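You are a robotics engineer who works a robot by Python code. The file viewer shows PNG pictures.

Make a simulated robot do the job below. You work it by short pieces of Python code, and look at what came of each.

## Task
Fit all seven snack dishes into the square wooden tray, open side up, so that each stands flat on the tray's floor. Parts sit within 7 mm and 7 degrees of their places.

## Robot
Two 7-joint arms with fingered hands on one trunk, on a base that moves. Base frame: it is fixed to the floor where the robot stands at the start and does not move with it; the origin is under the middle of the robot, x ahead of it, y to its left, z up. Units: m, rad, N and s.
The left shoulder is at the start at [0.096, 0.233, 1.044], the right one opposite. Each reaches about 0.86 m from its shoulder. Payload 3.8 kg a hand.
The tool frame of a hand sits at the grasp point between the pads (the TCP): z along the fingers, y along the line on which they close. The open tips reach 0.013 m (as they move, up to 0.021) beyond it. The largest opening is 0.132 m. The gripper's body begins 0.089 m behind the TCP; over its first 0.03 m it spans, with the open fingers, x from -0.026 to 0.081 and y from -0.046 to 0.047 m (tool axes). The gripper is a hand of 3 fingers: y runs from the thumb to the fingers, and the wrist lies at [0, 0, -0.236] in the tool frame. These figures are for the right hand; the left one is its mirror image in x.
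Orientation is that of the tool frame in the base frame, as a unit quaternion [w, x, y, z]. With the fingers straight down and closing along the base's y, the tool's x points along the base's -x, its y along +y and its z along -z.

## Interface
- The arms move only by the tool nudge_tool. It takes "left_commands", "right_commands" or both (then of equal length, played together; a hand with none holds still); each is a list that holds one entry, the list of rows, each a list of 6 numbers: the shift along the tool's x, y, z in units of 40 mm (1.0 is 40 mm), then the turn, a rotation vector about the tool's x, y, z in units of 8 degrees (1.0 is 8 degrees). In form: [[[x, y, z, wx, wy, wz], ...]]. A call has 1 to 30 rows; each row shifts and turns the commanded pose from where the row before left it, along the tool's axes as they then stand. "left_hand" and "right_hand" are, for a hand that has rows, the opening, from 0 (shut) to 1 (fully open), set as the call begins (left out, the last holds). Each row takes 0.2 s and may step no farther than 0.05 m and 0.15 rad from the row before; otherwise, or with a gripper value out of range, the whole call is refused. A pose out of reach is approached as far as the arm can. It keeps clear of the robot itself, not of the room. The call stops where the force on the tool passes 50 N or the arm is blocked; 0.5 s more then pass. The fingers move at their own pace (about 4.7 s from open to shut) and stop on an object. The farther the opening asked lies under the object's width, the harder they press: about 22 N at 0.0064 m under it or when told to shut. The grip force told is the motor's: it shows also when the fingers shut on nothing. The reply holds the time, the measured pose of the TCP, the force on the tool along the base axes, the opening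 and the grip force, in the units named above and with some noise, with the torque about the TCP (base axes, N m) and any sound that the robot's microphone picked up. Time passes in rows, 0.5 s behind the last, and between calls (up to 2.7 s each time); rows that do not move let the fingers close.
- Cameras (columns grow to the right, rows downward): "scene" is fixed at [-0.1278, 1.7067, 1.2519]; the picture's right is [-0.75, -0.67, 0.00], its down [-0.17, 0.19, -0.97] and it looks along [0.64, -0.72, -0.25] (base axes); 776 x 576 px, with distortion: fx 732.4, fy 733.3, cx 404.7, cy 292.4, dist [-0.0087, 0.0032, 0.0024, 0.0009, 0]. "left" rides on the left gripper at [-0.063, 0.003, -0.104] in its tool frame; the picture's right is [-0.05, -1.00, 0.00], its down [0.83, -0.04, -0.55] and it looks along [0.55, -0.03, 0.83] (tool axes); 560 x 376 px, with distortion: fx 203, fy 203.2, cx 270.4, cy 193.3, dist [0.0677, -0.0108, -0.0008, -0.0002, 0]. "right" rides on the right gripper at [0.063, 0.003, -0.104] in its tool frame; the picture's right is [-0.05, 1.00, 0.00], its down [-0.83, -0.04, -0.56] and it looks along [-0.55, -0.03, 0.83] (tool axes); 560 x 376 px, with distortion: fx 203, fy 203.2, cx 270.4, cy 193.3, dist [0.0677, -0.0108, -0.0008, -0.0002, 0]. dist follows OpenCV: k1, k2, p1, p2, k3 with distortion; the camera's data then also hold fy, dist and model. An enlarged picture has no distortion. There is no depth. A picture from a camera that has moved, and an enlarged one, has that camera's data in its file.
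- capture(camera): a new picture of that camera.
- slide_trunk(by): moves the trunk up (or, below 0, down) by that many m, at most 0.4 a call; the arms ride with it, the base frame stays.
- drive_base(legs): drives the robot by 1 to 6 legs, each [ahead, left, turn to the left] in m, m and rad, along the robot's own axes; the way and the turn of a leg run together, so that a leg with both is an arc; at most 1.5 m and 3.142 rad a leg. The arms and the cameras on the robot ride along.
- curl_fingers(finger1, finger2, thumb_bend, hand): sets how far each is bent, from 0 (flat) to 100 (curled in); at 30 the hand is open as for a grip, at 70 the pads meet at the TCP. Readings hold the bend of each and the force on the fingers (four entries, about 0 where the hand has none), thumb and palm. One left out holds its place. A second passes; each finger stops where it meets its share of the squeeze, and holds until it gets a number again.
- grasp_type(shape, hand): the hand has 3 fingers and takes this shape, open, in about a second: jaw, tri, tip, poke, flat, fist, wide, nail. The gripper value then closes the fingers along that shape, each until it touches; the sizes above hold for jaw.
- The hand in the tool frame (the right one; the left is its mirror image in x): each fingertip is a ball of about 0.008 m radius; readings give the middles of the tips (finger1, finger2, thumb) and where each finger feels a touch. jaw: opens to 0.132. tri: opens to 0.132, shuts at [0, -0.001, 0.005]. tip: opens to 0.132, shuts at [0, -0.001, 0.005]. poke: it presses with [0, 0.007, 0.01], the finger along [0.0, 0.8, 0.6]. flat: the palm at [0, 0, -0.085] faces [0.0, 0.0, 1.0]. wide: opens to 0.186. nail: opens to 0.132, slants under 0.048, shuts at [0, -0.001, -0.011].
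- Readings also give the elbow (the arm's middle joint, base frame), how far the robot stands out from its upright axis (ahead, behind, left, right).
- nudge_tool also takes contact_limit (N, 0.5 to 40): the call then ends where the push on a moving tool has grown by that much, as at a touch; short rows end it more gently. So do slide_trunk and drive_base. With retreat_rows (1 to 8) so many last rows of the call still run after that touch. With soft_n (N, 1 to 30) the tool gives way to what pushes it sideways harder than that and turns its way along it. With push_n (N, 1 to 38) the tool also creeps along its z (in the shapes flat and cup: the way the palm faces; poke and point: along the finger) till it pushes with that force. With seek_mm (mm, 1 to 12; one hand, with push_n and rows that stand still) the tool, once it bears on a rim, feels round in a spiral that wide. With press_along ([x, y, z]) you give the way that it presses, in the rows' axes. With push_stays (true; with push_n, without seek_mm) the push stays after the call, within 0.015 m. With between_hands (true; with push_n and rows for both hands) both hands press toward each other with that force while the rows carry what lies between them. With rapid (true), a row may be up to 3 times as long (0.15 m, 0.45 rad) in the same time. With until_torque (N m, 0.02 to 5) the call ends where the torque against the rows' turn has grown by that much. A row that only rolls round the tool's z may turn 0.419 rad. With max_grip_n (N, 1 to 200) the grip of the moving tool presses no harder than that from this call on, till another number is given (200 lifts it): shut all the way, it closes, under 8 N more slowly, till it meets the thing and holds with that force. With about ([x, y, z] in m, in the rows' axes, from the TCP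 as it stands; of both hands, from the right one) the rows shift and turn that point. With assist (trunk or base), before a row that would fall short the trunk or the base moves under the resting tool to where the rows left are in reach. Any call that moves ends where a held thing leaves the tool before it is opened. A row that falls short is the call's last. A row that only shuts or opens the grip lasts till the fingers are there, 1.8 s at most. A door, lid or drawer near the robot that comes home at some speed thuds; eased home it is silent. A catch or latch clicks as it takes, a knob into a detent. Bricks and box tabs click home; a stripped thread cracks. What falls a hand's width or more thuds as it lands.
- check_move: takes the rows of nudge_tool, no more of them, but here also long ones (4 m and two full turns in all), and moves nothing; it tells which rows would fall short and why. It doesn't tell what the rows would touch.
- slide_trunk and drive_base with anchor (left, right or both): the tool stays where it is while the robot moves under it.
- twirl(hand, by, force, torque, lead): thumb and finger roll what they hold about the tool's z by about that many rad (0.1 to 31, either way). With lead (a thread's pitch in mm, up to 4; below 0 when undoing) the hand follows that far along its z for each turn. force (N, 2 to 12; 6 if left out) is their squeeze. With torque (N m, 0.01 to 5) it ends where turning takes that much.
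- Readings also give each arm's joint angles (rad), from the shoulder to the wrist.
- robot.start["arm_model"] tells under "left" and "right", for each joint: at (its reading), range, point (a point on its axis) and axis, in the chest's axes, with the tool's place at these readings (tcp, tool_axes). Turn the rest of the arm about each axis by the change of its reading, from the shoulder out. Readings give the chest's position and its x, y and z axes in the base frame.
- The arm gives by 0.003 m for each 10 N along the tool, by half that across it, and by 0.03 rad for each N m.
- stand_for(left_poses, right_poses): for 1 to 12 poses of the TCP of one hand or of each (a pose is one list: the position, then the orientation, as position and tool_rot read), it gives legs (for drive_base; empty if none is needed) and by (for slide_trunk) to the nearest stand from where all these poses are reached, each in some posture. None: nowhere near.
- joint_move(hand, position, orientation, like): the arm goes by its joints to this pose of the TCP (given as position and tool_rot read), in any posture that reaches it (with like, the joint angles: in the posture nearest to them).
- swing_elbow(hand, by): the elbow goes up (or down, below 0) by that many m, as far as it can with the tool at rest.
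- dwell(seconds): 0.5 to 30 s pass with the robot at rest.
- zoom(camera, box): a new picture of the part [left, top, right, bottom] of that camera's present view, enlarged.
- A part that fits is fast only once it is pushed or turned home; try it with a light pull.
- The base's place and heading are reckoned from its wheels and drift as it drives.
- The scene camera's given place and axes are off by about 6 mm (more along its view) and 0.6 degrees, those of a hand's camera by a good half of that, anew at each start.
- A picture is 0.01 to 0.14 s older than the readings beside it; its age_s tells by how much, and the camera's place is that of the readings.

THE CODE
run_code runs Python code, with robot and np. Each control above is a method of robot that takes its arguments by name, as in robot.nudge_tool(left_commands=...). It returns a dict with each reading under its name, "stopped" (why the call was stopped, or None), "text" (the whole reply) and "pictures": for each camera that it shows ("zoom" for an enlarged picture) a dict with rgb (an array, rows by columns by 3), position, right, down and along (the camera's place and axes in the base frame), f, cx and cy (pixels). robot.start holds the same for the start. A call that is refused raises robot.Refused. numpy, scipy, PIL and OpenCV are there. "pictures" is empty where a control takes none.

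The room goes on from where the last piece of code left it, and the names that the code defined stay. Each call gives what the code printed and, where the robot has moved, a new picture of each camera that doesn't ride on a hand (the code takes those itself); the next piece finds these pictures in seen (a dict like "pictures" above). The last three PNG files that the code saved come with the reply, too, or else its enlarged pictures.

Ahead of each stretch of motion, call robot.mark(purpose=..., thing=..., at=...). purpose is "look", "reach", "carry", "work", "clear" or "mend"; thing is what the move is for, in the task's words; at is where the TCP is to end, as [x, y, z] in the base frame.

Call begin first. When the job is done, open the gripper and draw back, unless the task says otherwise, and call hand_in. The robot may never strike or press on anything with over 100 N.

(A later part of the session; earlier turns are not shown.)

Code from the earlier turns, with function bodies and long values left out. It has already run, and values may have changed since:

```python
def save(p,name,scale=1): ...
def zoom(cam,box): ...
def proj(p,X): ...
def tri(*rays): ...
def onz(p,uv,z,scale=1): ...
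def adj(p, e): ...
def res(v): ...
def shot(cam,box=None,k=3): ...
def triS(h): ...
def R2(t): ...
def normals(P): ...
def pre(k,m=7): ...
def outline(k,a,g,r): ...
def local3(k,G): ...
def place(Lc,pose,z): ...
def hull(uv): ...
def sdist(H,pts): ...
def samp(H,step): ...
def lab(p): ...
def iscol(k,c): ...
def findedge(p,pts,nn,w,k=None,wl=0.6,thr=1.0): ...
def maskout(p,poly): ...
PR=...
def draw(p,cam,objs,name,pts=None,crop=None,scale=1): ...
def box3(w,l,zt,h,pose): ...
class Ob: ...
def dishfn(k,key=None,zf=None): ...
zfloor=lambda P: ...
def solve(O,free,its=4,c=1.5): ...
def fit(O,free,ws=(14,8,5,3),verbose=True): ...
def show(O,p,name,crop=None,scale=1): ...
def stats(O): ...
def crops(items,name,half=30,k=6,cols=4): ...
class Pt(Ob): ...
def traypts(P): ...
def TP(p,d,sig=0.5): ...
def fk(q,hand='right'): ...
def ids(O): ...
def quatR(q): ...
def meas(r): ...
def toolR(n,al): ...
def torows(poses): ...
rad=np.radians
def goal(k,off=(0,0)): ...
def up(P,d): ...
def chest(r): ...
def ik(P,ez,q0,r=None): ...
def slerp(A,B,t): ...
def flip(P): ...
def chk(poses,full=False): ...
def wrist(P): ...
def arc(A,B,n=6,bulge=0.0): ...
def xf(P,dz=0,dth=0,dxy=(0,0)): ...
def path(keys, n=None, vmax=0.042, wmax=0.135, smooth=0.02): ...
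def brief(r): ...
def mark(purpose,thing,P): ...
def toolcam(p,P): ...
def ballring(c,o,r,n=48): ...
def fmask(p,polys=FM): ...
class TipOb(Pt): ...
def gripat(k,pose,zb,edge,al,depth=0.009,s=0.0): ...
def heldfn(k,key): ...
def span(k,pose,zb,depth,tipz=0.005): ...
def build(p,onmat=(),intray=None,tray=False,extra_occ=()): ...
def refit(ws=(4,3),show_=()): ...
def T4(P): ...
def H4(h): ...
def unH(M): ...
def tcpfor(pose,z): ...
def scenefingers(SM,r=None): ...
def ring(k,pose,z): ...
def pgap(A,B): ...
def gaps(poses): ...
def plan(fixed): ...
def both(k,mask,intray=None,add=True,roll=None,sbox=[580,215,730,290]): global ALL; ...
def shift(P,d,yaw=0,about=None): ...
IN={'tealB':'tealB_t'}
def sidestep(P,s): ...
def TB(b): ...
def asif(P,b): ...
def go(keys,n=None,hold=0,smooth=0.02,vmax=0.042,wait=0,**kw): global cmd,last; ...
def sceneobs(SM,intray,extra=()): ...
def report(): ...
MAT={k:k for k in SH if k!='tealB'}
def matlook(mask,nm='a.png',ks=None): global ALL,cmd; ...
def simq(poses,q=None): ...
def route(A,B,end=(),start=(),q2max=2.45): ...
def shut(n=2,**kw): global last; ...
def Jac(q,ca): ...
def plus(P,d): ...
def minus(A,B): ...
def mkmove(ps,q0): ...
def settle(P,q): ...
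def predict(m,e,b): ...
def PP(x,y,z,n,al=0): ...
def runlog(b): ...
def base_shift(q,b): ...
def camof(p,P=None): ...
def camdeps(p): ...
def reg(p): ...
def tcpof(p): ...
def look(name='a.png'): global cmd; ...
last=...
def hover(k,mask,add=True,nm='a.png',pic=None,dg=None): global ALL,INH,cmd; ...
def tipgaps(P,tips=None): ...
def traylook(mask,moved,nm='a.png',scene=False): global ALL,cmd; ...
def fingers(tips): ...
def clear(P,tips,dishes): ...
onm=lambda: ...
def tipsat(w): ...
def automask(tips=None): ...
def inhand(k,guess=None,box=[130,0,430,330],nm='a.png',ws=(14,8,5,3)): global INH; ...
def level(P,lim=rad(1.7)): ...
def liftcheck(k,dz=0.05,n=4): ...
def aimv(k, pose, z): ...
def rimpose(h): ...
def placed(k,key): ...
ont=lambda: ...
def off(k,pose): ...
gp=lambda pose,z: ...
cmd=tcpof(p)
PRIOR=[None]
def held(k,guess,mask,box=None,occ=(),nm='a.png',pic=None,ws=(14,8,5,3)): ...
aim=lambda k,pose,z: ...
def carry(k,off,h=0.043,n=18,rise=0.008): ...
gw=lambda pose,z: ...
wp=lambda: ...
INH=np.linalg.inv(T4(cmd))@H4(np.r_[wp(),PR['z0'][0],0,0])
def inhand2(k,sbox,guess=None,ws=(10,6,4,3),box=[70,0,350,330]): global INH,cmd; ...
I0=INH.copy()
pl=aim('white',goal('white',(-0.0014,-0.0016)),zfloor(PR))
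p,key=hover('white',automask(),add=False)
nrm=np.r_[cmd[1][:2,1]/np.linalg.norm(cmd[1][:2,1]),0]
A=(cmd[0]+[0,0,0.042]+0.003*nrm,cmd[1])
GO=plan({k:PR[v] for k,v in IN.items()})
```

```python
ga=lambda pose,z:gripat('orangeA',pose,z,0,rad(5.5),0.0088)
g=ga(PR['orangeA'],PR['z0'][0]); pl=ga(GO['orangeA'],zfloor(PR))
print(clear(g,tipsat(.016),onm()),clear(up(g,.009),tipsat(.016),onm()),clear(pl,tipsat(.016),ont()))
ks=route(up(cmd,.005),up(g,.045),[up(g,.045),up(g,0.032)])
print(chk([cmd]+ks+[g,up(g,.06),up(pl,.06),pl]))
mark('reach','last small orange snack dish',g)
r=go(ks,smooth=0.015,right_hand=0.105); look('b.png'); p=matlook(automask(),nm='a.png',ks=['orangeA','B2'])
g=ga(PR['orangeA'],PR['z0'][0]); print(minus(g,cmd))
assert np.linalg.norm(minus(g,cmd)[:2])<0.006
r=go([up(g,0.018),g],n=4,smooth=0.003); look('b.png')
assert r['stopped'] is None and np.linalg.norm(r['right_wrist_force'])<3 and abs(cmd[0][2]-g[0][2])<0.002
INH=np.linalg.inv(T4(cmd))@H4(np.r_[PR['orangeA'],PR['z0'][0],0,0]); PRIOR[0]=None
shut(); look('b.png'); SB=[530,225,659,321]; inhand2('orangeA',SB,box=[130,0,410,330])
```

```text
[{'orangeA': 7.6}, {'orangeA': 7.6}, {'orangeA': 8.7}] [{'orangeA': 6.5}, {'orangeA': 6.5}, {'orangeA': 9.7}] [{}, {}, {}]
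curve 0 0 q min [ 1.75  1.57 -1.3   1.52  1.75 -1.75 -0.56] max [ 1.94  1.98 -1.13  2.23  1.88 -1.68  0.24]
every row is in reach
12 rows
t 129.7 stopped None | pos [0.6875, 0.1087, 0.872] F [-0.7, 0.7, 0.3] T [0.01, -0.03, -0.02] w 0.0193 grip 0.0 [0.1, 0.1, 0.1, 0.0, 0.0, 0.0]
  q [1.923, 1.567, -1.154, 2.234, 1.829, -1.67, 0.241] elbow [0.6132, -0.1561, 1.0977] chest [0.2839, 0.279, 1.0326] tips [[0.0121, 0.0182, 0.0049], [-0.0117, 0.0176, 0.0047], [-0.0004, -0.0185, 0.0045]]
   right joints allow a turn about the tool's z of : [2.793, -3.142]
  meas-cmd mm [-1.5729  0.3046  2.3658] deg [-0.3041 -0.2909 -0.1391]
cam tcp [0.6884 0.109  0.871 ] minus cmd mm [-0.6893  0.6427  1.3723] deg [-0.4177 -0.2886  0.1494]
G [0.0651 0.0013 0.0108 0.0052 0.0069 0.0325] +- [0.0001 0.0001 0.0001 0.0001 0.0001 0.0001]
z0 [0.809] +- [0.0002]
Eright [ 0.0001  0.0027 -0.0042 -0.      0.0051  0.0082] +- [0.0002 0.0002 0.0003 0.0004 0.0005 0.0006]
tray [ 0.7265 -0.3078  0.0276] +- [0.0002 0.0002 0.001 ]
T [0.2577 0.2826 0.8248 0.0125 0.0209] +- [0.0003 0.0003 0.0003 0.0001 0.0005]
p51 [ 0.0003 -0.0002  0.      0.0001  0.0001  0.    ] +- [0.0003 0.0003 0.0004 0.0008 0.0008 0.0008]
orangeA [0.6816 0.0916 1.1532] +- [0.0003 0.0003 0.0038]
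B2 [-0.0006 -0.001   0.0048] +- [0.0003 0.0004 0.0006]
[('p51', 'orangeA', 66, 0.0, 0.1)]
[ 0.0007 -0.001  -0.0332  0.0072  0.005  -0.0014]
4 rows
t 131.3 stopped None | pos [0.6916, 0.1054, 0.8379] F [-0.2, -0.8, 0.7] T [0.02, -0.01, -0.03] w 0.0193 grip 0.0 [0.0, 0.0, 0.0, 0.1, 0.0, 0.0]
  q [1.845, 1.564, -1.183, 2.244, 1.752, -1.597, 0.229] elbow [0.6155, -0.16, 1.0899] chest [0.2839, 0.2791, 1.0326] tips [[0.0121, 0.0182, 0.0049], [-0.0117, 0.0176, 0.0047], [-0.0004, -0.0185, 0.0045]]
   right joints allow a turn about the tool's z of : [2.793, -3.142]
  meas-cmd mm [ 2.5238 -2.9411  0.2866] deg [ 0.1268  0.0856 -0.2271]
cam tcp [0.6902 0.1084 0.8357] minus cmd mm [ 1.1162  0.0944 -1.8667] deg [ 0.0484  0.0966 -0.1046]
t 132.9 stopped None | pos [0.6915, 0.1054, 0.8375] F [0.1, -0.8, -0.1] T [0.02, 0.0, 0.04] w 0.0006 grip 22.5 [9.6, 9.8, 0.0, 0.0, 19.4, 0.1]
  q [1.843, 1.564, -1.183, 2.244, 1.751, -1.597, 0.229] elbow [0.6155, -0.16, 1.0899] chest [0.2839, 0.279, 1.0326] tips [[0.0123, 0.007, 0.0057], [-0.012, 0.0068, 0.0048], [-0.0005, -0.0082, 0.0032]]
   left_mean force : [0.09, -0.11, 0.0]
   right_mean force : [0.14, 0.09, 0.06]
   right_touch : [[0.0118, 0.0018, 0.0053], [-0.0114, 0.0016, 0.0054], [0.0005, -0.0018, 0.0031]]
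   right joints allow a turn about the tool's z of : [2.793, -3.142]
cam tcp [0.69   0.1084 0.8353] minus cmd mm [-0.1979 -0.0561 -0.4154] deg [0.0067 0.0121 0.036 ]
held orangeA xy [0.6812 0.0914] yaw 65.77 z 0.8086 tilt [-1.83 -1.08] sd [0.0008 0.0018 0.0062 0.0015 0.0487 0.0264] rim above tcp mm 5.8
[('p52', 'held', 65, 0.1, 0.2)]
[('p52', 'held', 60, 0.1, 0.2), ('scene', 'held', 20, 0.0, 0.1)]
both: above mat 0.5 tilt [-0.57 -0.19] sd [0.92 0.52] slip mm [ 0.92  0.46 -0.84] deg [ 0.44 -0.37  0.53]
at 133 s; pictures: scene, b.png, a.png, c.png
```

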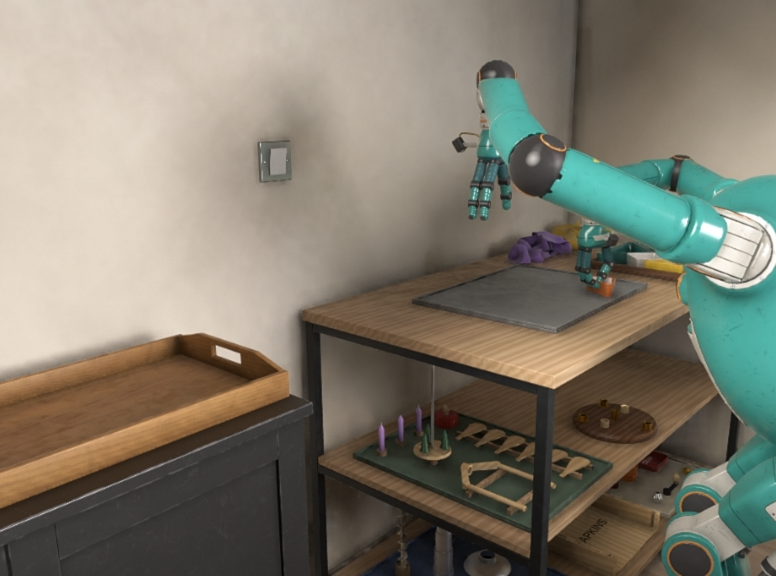

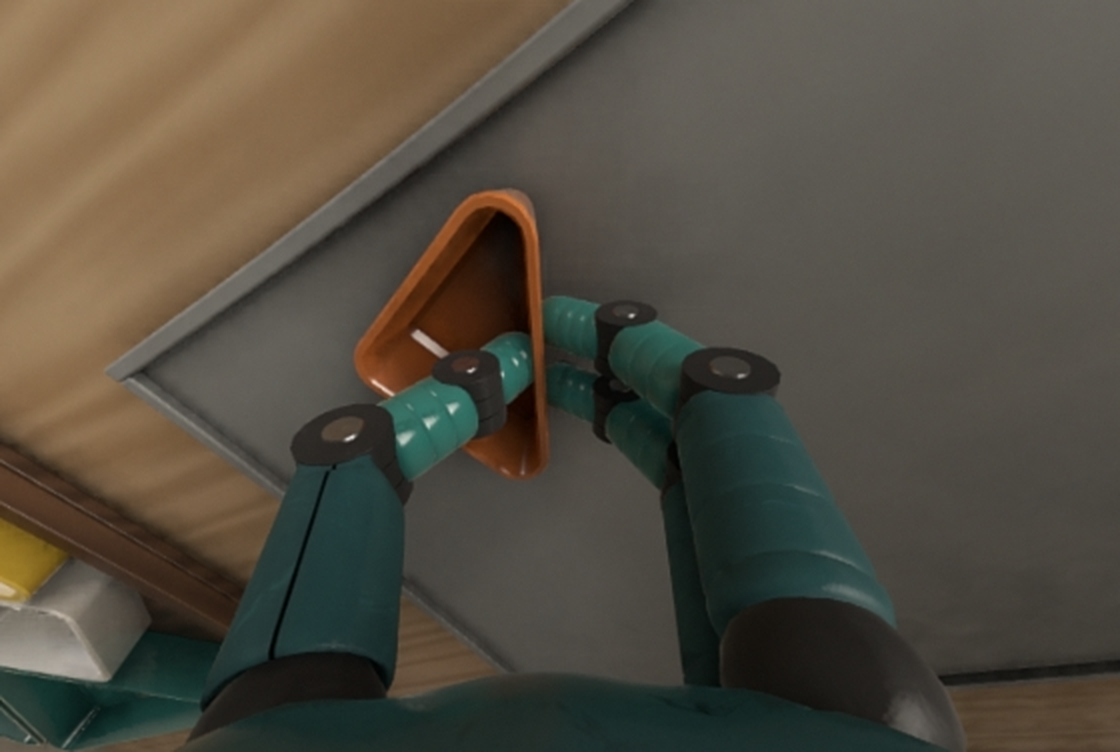

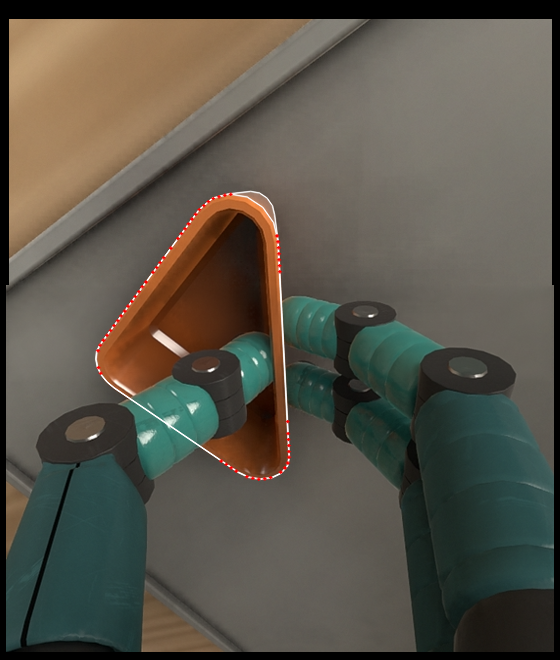

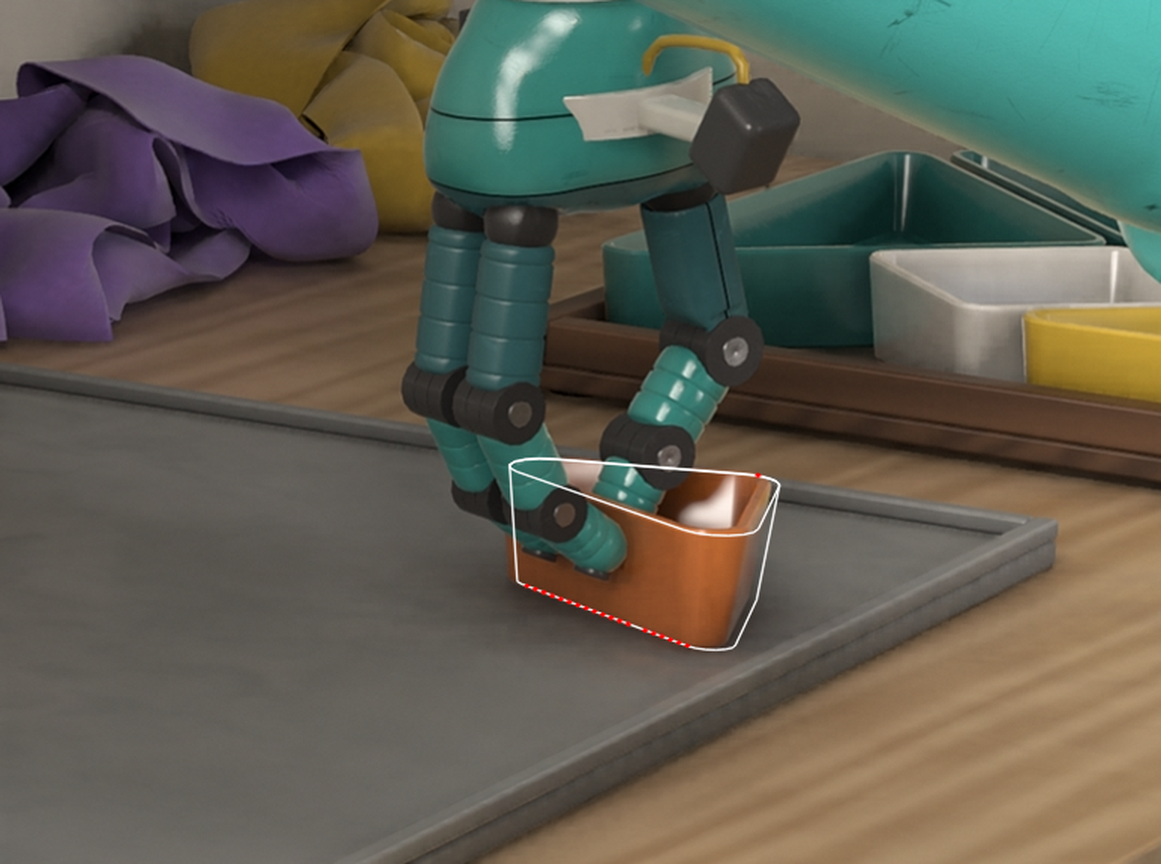

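```python
MAT.pop('orangeA'); PRIOR[0]=rad(0.3)
h=unH(T4(cmd)@INH); c=rimpose(h); INH=np.linalg.inv(T4(cmd))@H4(np.r_[c,h[3],h[4:]*0]); I0=INH.copy()
mark('carry','last small orange snack dish',aim('orangeA',GO['orangeA'],zfloor(PR)))
carry('orangeA',(-0.0014,-0.0006),h=0.045,rise=0.05,n=14)
p,key=hover('orangeA',automask()); print(INH@np.linalg.inv(I0))
save(zoom('scene',[570,215,699,311]),'c.png',1.5)
```

```text
curve 0 0 q min [ 1.74  1.56 -1.27  1.65  1.75 -1.69 -1.27] max [ 1.92  2.01 -1.13  2.25  1.85 -1.54  0.24]
every row is in reach [ 1.69  2.   -1.35  1.68  1.77 -1.4  -1.26]
14 rows
t 136.1 stopped None | pos [0.7877, -0.1846, 0.8841] F [0.5, -0.3, -1.7] T [0.01, -0.02, 0.0] w 0.0006 grip 22.1 [9.6, 9.8, 0.0, 0.1, 19.3, 0.0]
  q [1.637, 2.023, -1.18, 1.637, 1.801, -1.524, -1.281] elbow [0.4936, -0.2274, 1.1303] chest [0.2839, 0.279, 1.0326] tips [[0.0123, 0.007, 0.0057], [-0.012, 0.0068, 0.0048], [-0.0005, -0.0082, 0.0032]]
   right_touch : [[0.0117, 0.002, 0.005], [-0.0109, 0.0013, 0.0049], [0.0005, -0.0016, 0.0029]]
   right joints allow a turn about the tool's z of : [4.189, -1.571]
  meas-cmd mm [-0.9554 -4.8325  0.9035] deg [-0.0034 -0.1596 -0.3647]
cam tcp [ 0.787  -0.1811  0.8836] minus cmd mm [-1.6739 -1.2893  0.3781] deg [ 0.2062 -0.2545  0.0008]
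held orangeA xy [ 0.7857 -0.1993] yaw 91.57 z 0.858 tilt [ 0.12 -0.3 ] sd [0.0002 0.0002 0.0043 0.0004 0.0048 0.0048] rim above tcp mm 7.0
[('p53', 'held', 71, 0.1, 0.2)]
G [0.0652 0.0013 0.0109 0.0052 0.0069 0.0325] +- [0.0001 0.0001 0.0001 0.0001 0.0001 0.0001]
z0 [0.809] +- [0.0002]
Eright [ 0.0001  0.0028 -0.0042 -0.0001  0.005   0.0081] +- [0.0002 0.0002 0.0003 0.0004 0.0005 0.0006]
tray [ 0.7265 -0.3078  0.0277] +- [0.0002 0.0002 0.001 ]
T [0.2577 0.2826 0.8249 0.0125 0.0209] +- [0.0003 0.0003 0.0003 0.0001 0.0005]
B2 [-0.0006 -0.001   0.0048] +- [0.0003 0.0004 0.0006]
p53 [-0.      0.0001  0.0001 -0.0002 -0.0001 -0.0001] +- [0.0002 0.0002 0.0002 0.0007 0.0007 0.0007]
held vs nominal mm [-2.8 -1.8] yaw -0.04 above floor 45.7 tilt [ 0.11 -0.3 ]
corner heights [46.  45.5 45.7]
gaps {'orangeA/left': 4.0, 'orangeA/tealB': 3.8, 'orangeA/white': 2.1}
[('p53', 'held', 73, 0.0, 0.2), ('p53', 'tealB', 31, -0.1, 0.1), ('p53', 'tealA', 11, -0.4, 0.4), ('p53', 'yellow', 8, -0.2, 0.2), ('p53', 'orangeB', 20, -0.0, 0.1), ('p53', 'white', 89, 0.2, 0.2), ('p53', 'out0', 3, 0.3, 0.3), ('p53', 'in1', 43, 0.3, 0.4)]
[[ 1.     -0.0008 -0.0005 -0.0001]
 [ 0.0008  1.     -0.0015  0.    ]
 [ 0.0005  0.0015  1.     -0.0004]
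 [ 0.      0.      0.      1.    ]]
at 136 s; pictures: scene, b.png, a.png, c.png
```

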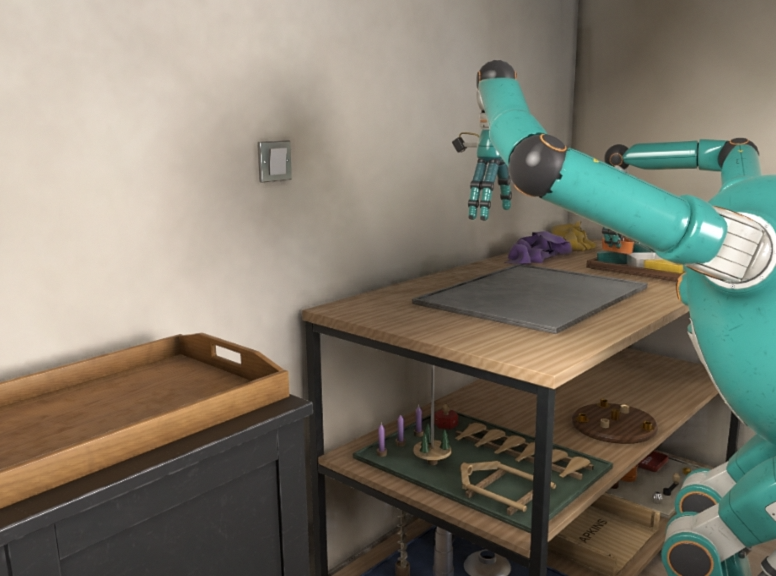

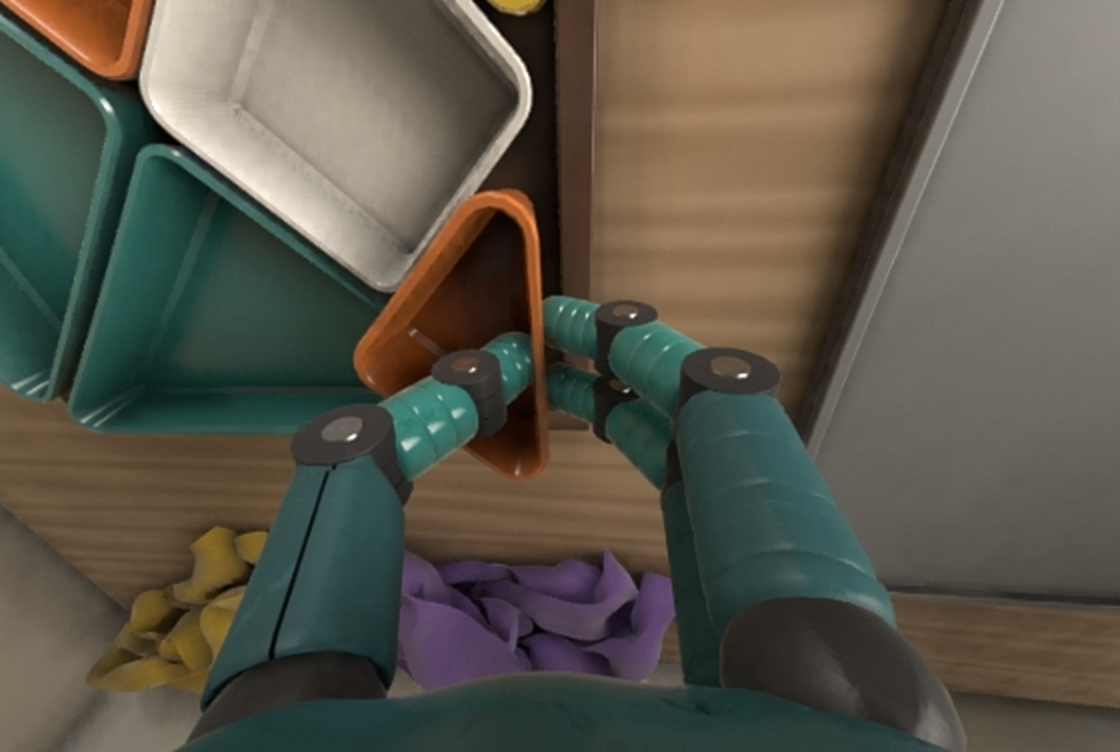

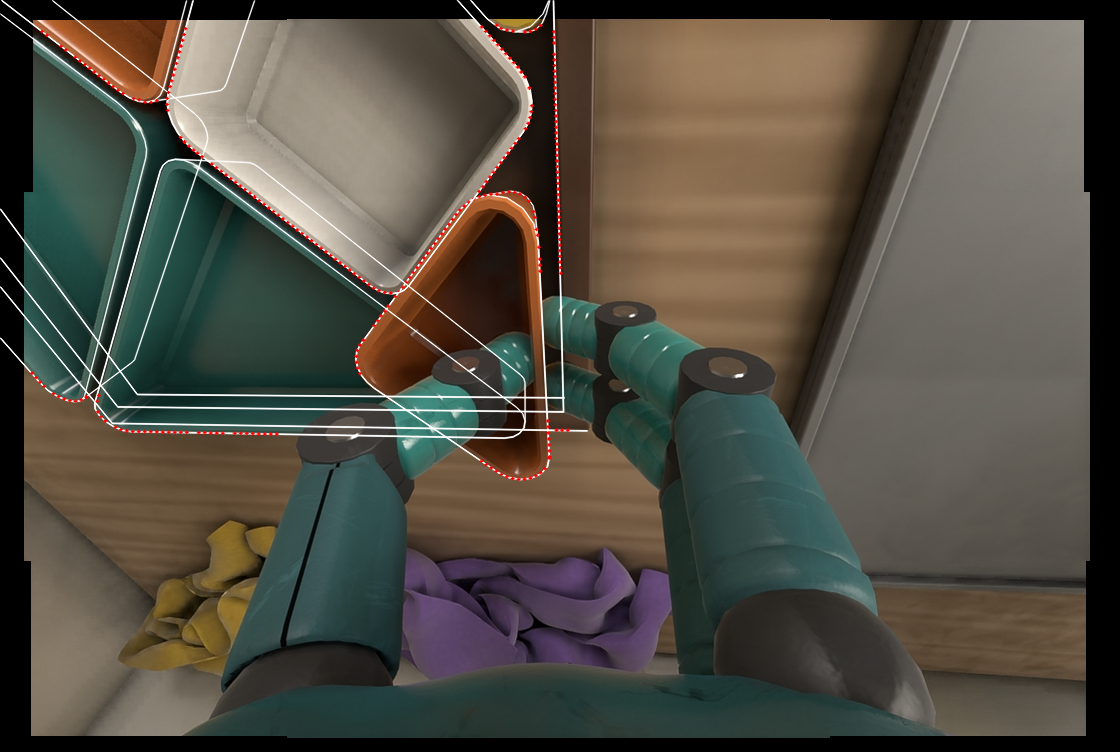

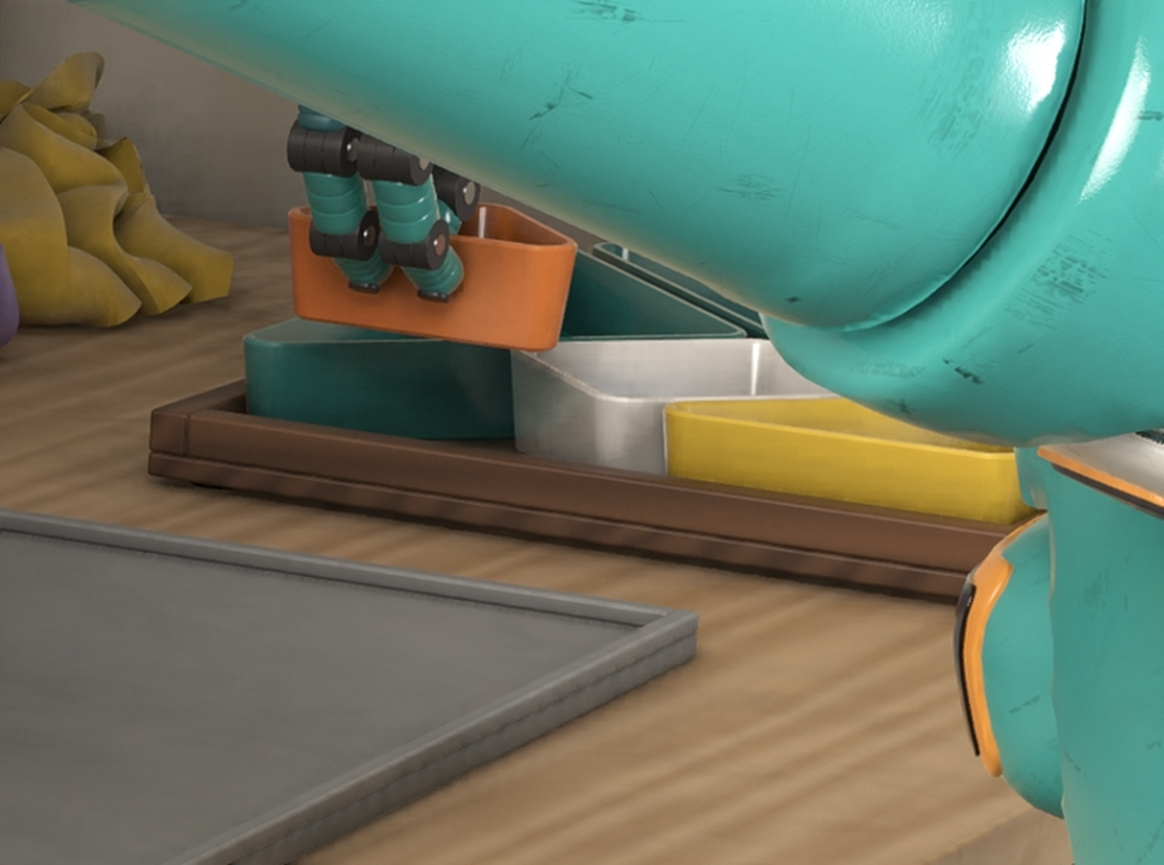

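```python
pl=aim('orangeA',goal('orangeA',(-0.0015,-0.0006)),zfloor(PR)); print(minus(pl,cmd))
mark('carry','last small orange snack dish',pl)
r=go([up(pl,0.037),up(pl,0.0004)],n=8,hold=2,smooth=0.002,contact_limit=5); look('b.png')
p,key=hover('orangeA',automask(),add=False); print(off('orangeA',rimpose(PR[key])))
save(zoom('scene',[570,215,699,311]),'c.png',1.5)
```

```text
[ 0.0014  0.0013 -0.0458 -0.0019  0.0052  0.0008]
10 rows
t 138.8 stopped None | pos [0.7886, -0.1821, 0.8386] F [0.2, -0.2, 1.7] T [0.04, -0.04, -0.04] w 0.0006 grip 22.2 [10.9, 12.8, 0.0, 0.0, 20.2, 0.0]
  q [1.569, 2.0, -1.237, 1.658, 1.799, -1.396, -1.269] elbow [0.5017, -0.2259, 1.1242] chest [0.2837, 0.2792, 1.0327] tips [[0.0123, 0.007, 0.0057], [-0.012, 0.0068, 0.0048], [-0.0005, -0.0082, 0.0032]]
   left_mean force : [0.21, 0.52, -0.52]
   right_mean force : [-0.26, -0.05, 2.09]
   right_touch : [[0.0109, 0.0019, 0.0051], [-0.0125, 0.0016, 0.0064], [-0.0002, -0.0021, 0.0029]]
   right joints allow a turn about the tool's z of : [4.189, -1.745]
  meas-cmd mm [ 0.077  -2.2757  0.3723] deg [ 0.4782  0.0403 -0.5343]
cam tcp [ 0.7895 -0.18    0.8391] minus cmd mm [ 0.9359 -0.2023  0.8291] deg [ 0.3671  0.0497 -0.1417]
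held orangeA xy [ 0.7879 -0.1982] yaw 91.32 z 0.8139 tilt [0.31 0.01] sd [0.0002 0.0002 0.0041 0.0004 0.0049 0.0049] rim above tcp mm 7.3
[('p54', 'held', 69, 0.1, 0.2)]
held vs nominal mm [-2.2 -0.1] yaw -0.23 above floor 1.2 tilt [ 0.29 -0.01]
corner heights [1.3 1.3 1.1]
gaps {'orangeA/left': 2.2, 'orangeA/tealB': 4.5, 'orangeA/white': 3.8}
[('p54', 'held', 73, 0.1, 0.2), ('p54', 'tealB', 47, -0.4, 0.4), ('p54', 'white', 115, 0.3, 0.3), ('p54', 'out0', 11, 0.6, 0.6), ('p54', 'in1', 41, 0.4, 0.4)]
[-0.0022 -0.0003]
at 139 s; pictures: scene, b.png, a.png, c.png
```

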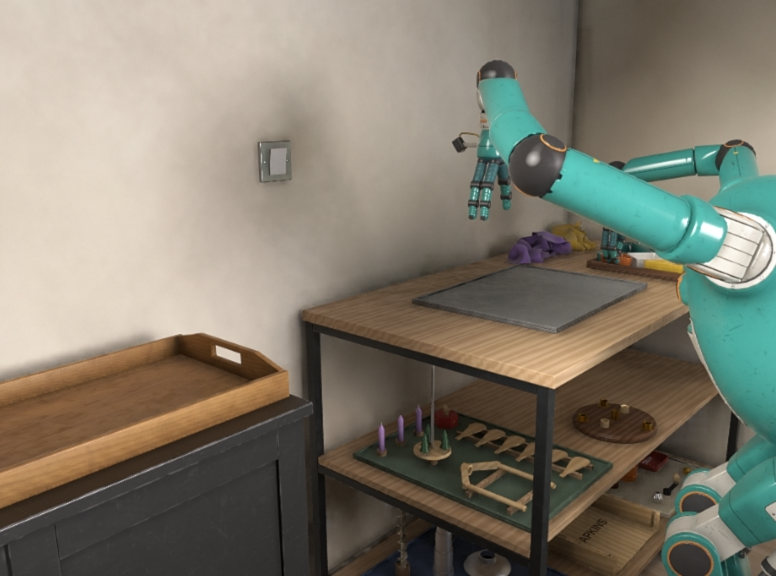

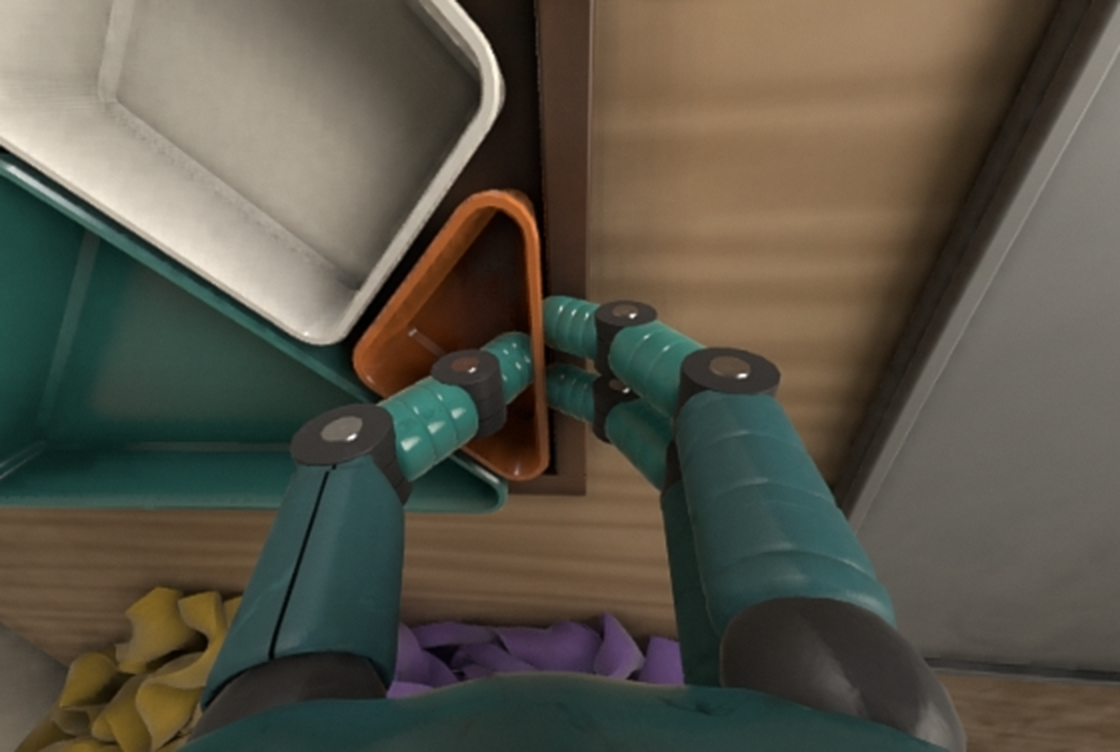

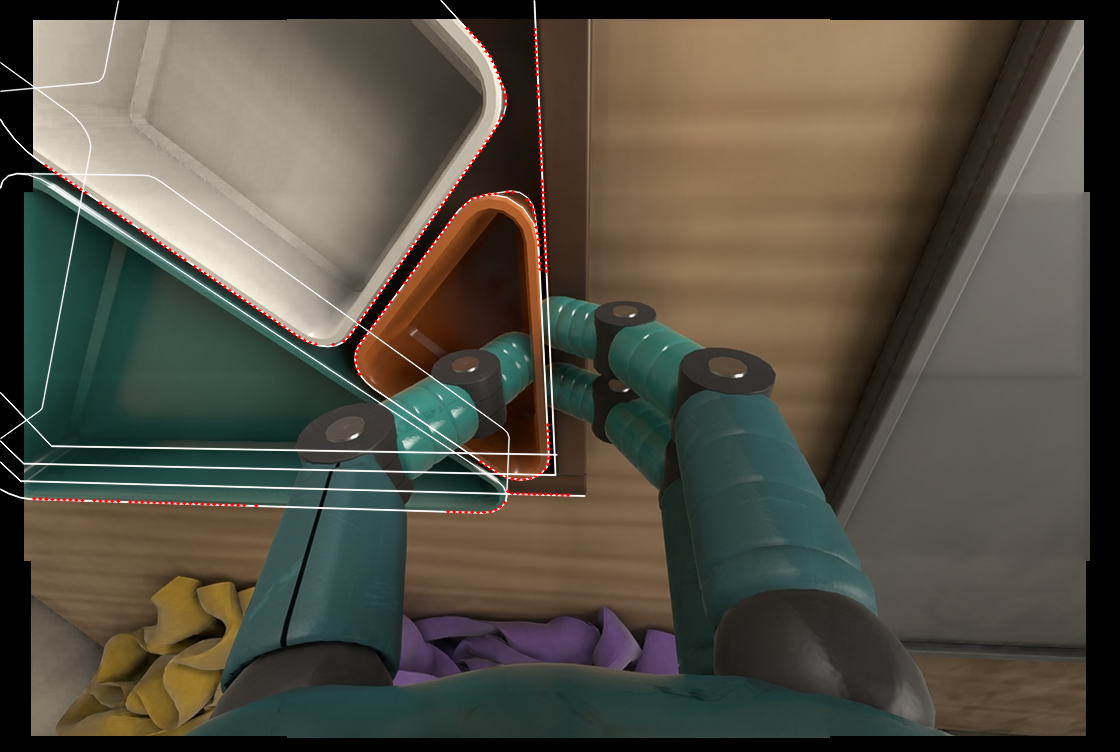

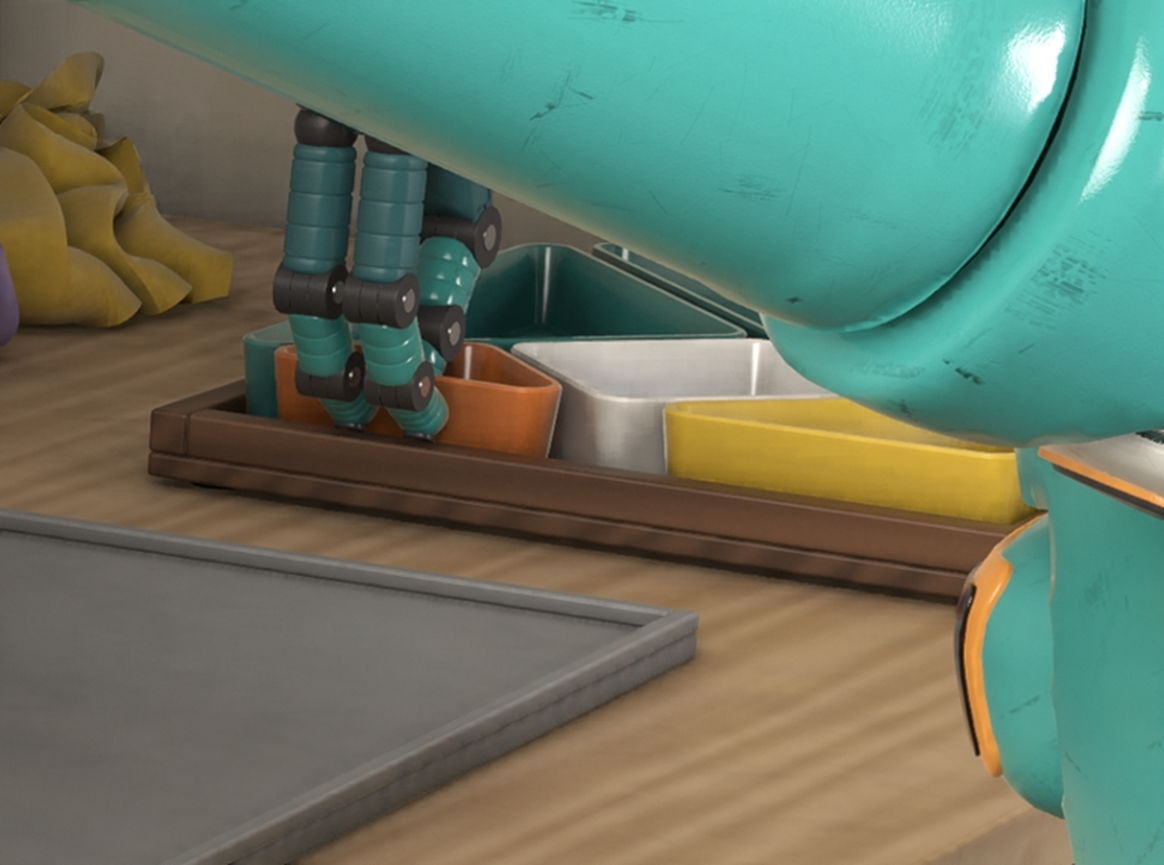

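```python
A=up(cmd,0.04)
for pos,az in (((0.70,-0.28,1.02),90),((0.68,-0.30,1.02),90),((0.66,-0.30,1.03),90),((0.72,-0.25,1.03),85)):
    B=(np.array(pos),toolR(np.radians(az),0.0))
    ps=path([cmd,up(cmd,0.08),B]); Q=simq(ps)
    print(pos,az,len(ps),chk(ps),Q.min(0).round(2),Q.max(0).round(2))
```

```text
(0.7, -0.28, 1.02) 90 11 every row is in reach [ 1.57  2.   -1.24  1.38  1.8  -1.86 -1.64] [ 1.72  2.26 -1.06  1.67  1.92 -1.4  -1.27]
(0.68, -0.3, 1.02) 90 11 every row is in reach [ 1.57  2.   -1.24  1.37  1.8  -1.85 -1.71] [ 1.72  2.32 -1.1   1.67  1.94 -1.4  -1.27]
(0.66, -0.3, 1.03) 90 12 every row is in reach [ 1.57  2.   -1.24  1.41  1.8  -1.87 -1.72] [ 1.73  2.37 -1.09  1.67  1.96 -1.4  -1.27]
(0.72, -0.25, 1.03) 85 10 every row is in reach [ 1.57  2.   -1.24  1.4   1.8  -1.92 -1.45] [ 1.75  2.19 -0.98  1.67  1.9  -1.4  -1.27]
at 139 s; pictures: scene
```

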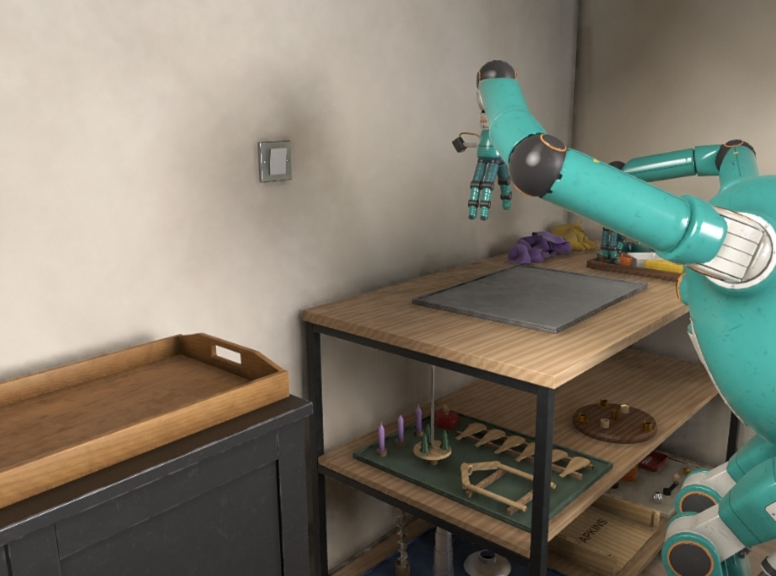

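```python
placed('orangeA',key)
A=up(cmd,0.04)
B=(np.array((0.68,-0.30,1.02)),toolR(np.radians(90),0.0))
mark('clear','last small orange snack dish',B)
r=go([A],n=4,wait=2,right_hand=0.09)
if r['stopped'] is None and r['right_gripper_force']<3:
    r=go([up(cmd,0.04),B],right_hand=0.9)
p=look('b.png')
```

```text
6 rows
t 141.4 stopped None | pos [0.7895, -0.1812, 0.8784] F [0.1, 0.9, -0.3] T [0.01, -0.01, 0.03] w 0.0166 grip 0.1 [0.1, 0.1, 0.0, 0.1, 0.1, 0.0]
  q [1.606, 2.012, -1.164, 1.632, 1.808, -1.513, -1.279] elbow [0.4992, -0.2232, 1.1283] chest [0.2839, 0.279, 1.0326] tips [[0.0123, 0.0155, 0.004], [-0.012, 0.017, 0.0049], [-0.0001, -0.0162, 0.0038]]
   right joints allow a turn about the tool's z of : [4.189, -1.571]
  meas-cmd mm [ 1.4637 -1.7618 -0.4502] deg [-0.0176 -0.0102 -0.3912]
9 rows
t 143.6 stopped None | pos [0.6801, -0.3005, 1.0197] F [0.8, -0.8, 0.0] T [0.02, -0.02, -0.02] w 0.1665 grip 0.1 [0.0, 0.1, 0.0, 0.1, 0.0, 0.1]
  q [1.717, 2.32, -1.091, 1.377, 1.934, -1.848, -1.712] elbow [0.4031, -0.2321, 1.1648] chest [0.283, 0.2796, 1.031] tips [[0.0119, 0.092, -0.0065], [-0.0119, 0.0899, -0.0057], [-0.0001, -0.0937, -0.0078]]
   right joints allow a turn about the tool's z of : [4.887, -1.222]
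  meas-cmd mm [ 0.1 -0.5 -0.3] deg [-0.573  -0.      0.1146]
cam tcp [ 0.6801 -0.2999  1.0193] minus cmd mm [ 0.0718  0.0635 -0.7131] deg [-0.4742 -0.0547  0.3811]
at 144 s; pictures: scene, b.png
```

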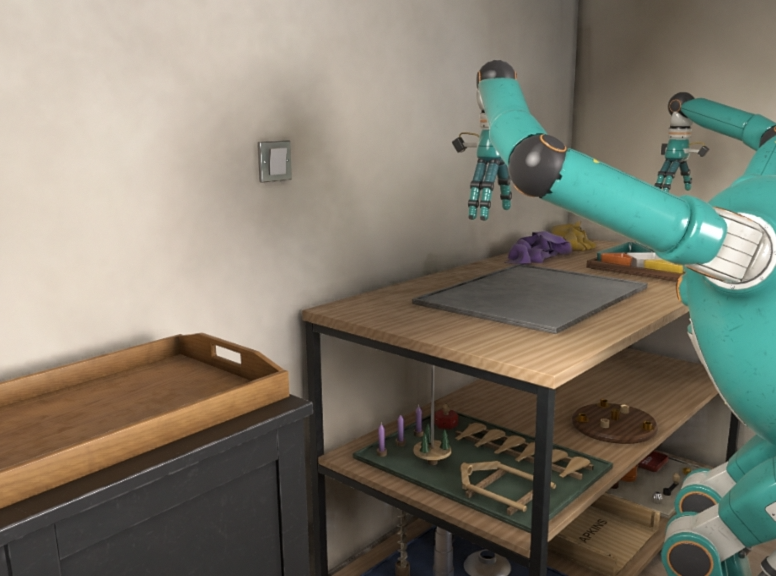

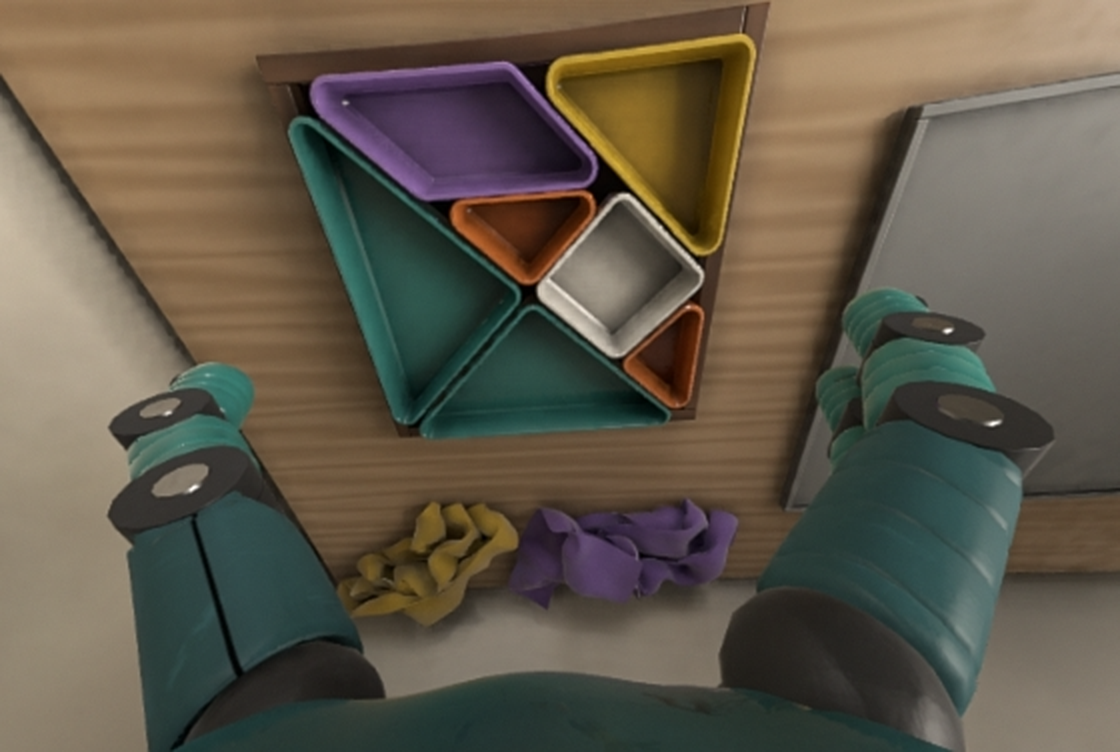

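```python
try:
    p=traylook(automask(), list(IN))
except Exception as e:
    import traceback; traceback.print_exc()
z=robot.zoom(camera='scene',box=[570,215,699,311])['pictures']['zoom']; save(z,'z1.png',1)
z2=robot.zoom(camera='right',box=[90,0,430,228])['pictures']['zoom']; save(z2,'z2.png',2)
```

```text
G [0.0651 0.0013 0.0109 0.0052 0.007  0.0325] +- [0.0001 0.0001 0.     0.0001 0.0001 0.0001]
z0 [0.809] +- [0.0002]
Eright [ 0.0002  0.0028 -0.0042 -0.      0.0052  0.0081] +- [0.0002 0.0002 0.0003 0.0004 0.0005 0.0006]
tray [ 0.7265 -0.3078  0.0281] +- [0.0002 0.0002 0.001 ]
T [0.2578 0.2827 0.8248 0.0125 0.0209] +- [0.0003 0.0003 0.0003 0.0001 0.0005]
B2 [-0.0006 -0.0009  0.0048] +- [0.0003 0.0004 0.0006]
p55 [ 0.0011 -0.      0.0002 -0.0001  0.0009  0.0004] +- [0.0003 0.0003 0.0004 0.0007 0.0007 0.0008]
[('p55', 'tealB', 43, 0.0, 0.1), ('p55', 'tealA', 61, 0.0, 0.0), ('p55', 'yellow', 95, 0.2, 0.2), ('p55', 'purple', 98, 0.1, 0.1), ('p55', 'orangeB', 27, -0.0, 0.1), ('p55', 'white', 57, 0.1, 0.1), ('p55', 'orangeA', 28, -0.1, 0.3), ('p55', 'out0', 5, 0.2, 0.2), ('p55', 'in1', 3, -1.2, 1.2), ('p55', 'out1', 48, 0.3, 0.3), ('p55', 'in2', 4, -2.1, 2.1), ('p55', 'in3', 3, -0.5, 0.5), ('p55', 'out3', 7, -0.1, 0.1), ('p55', 'floor3', 2, -0.9, 0.9)]
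tealB off mm [0.7 0.1] deg 0.05
tealA off mm [-1.5 -1. ] deg 0.07
yellow off mm [-0.3  1.3] deg 0.12
purple off mm [-0.8  1.5] deg -0.16
orangeB off mm [-2.2  0.2] deg -0.29
white off mm [-2.9 -1.4] deg -0.12
orangeA off mm [-1.7 -1.7] deg -0.29
{'tealB/far': 1.5, 'tealB/tealA': 4.9, 'tealB/white': 4.0, 'tealB/orangeA': 2.7, 'tealA/right': 1.1, 'tealA/purple': 3.9, 'tealA/orangeB': 3.8, 'yellow/near': 1.9, 'yellow/left': 0.8, 'yellow/purple': 2.0, 'yellow/white': 2.5, 'purple/near': 1.3, 'purple/orangeB': 0.9, 'orangeB/white': 0.8, 'white/left': 8.7, 'white/orangeA': 3.2, 'orangeA/left': 3.8}
at 144 s; pictures: a.png, z1.png, z2.png
```

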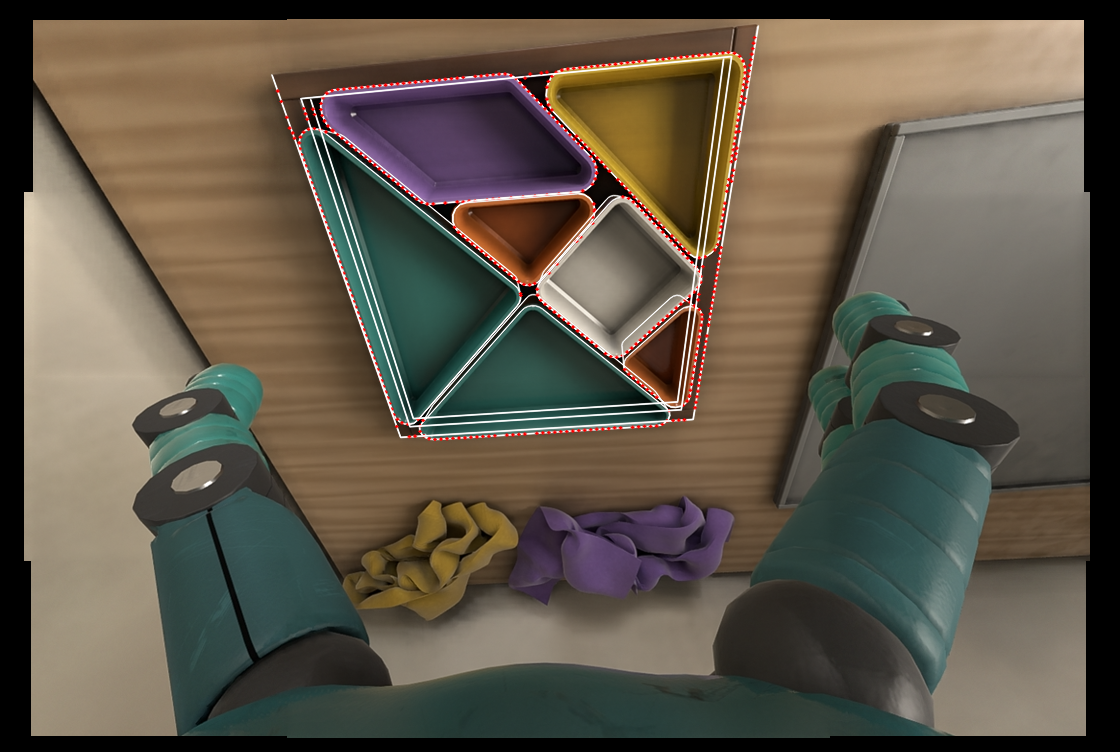

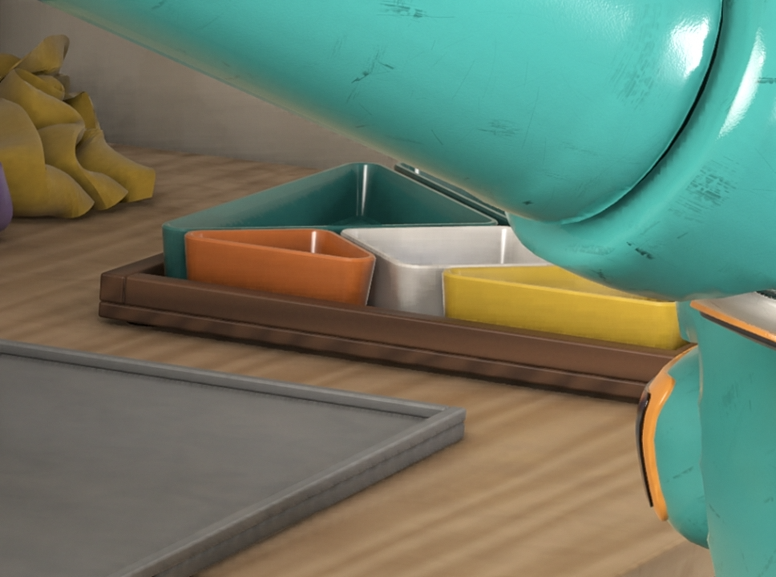

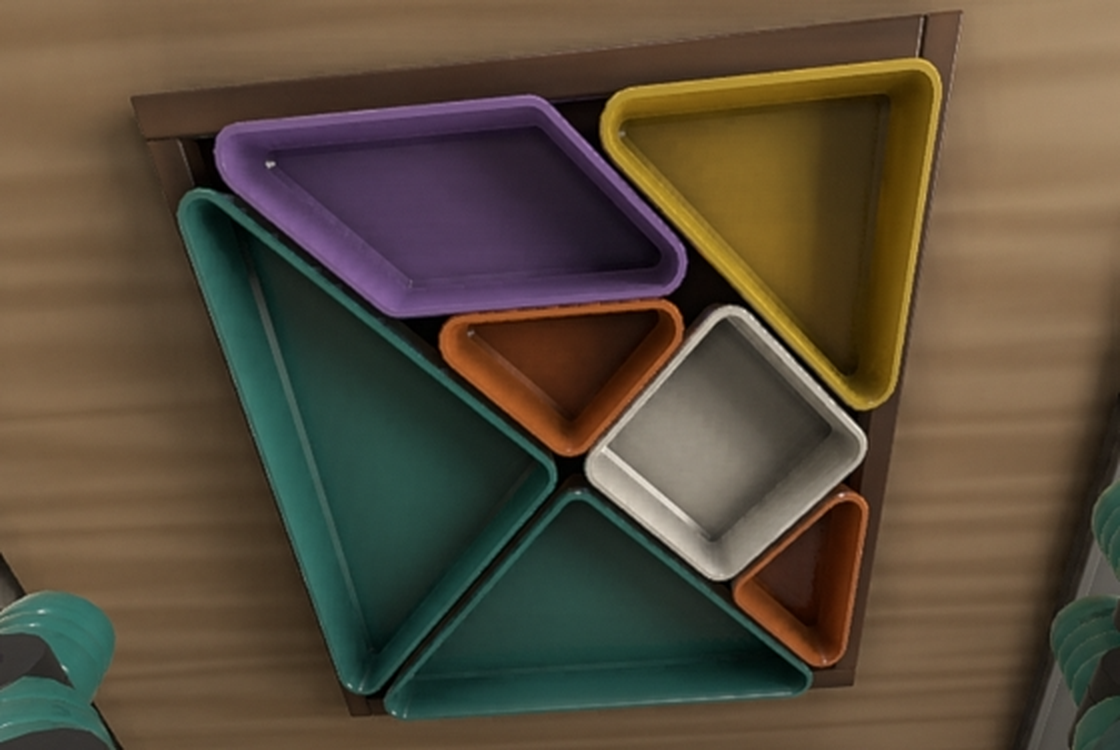

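Request:
hand_in()

```text
Handed in.
```

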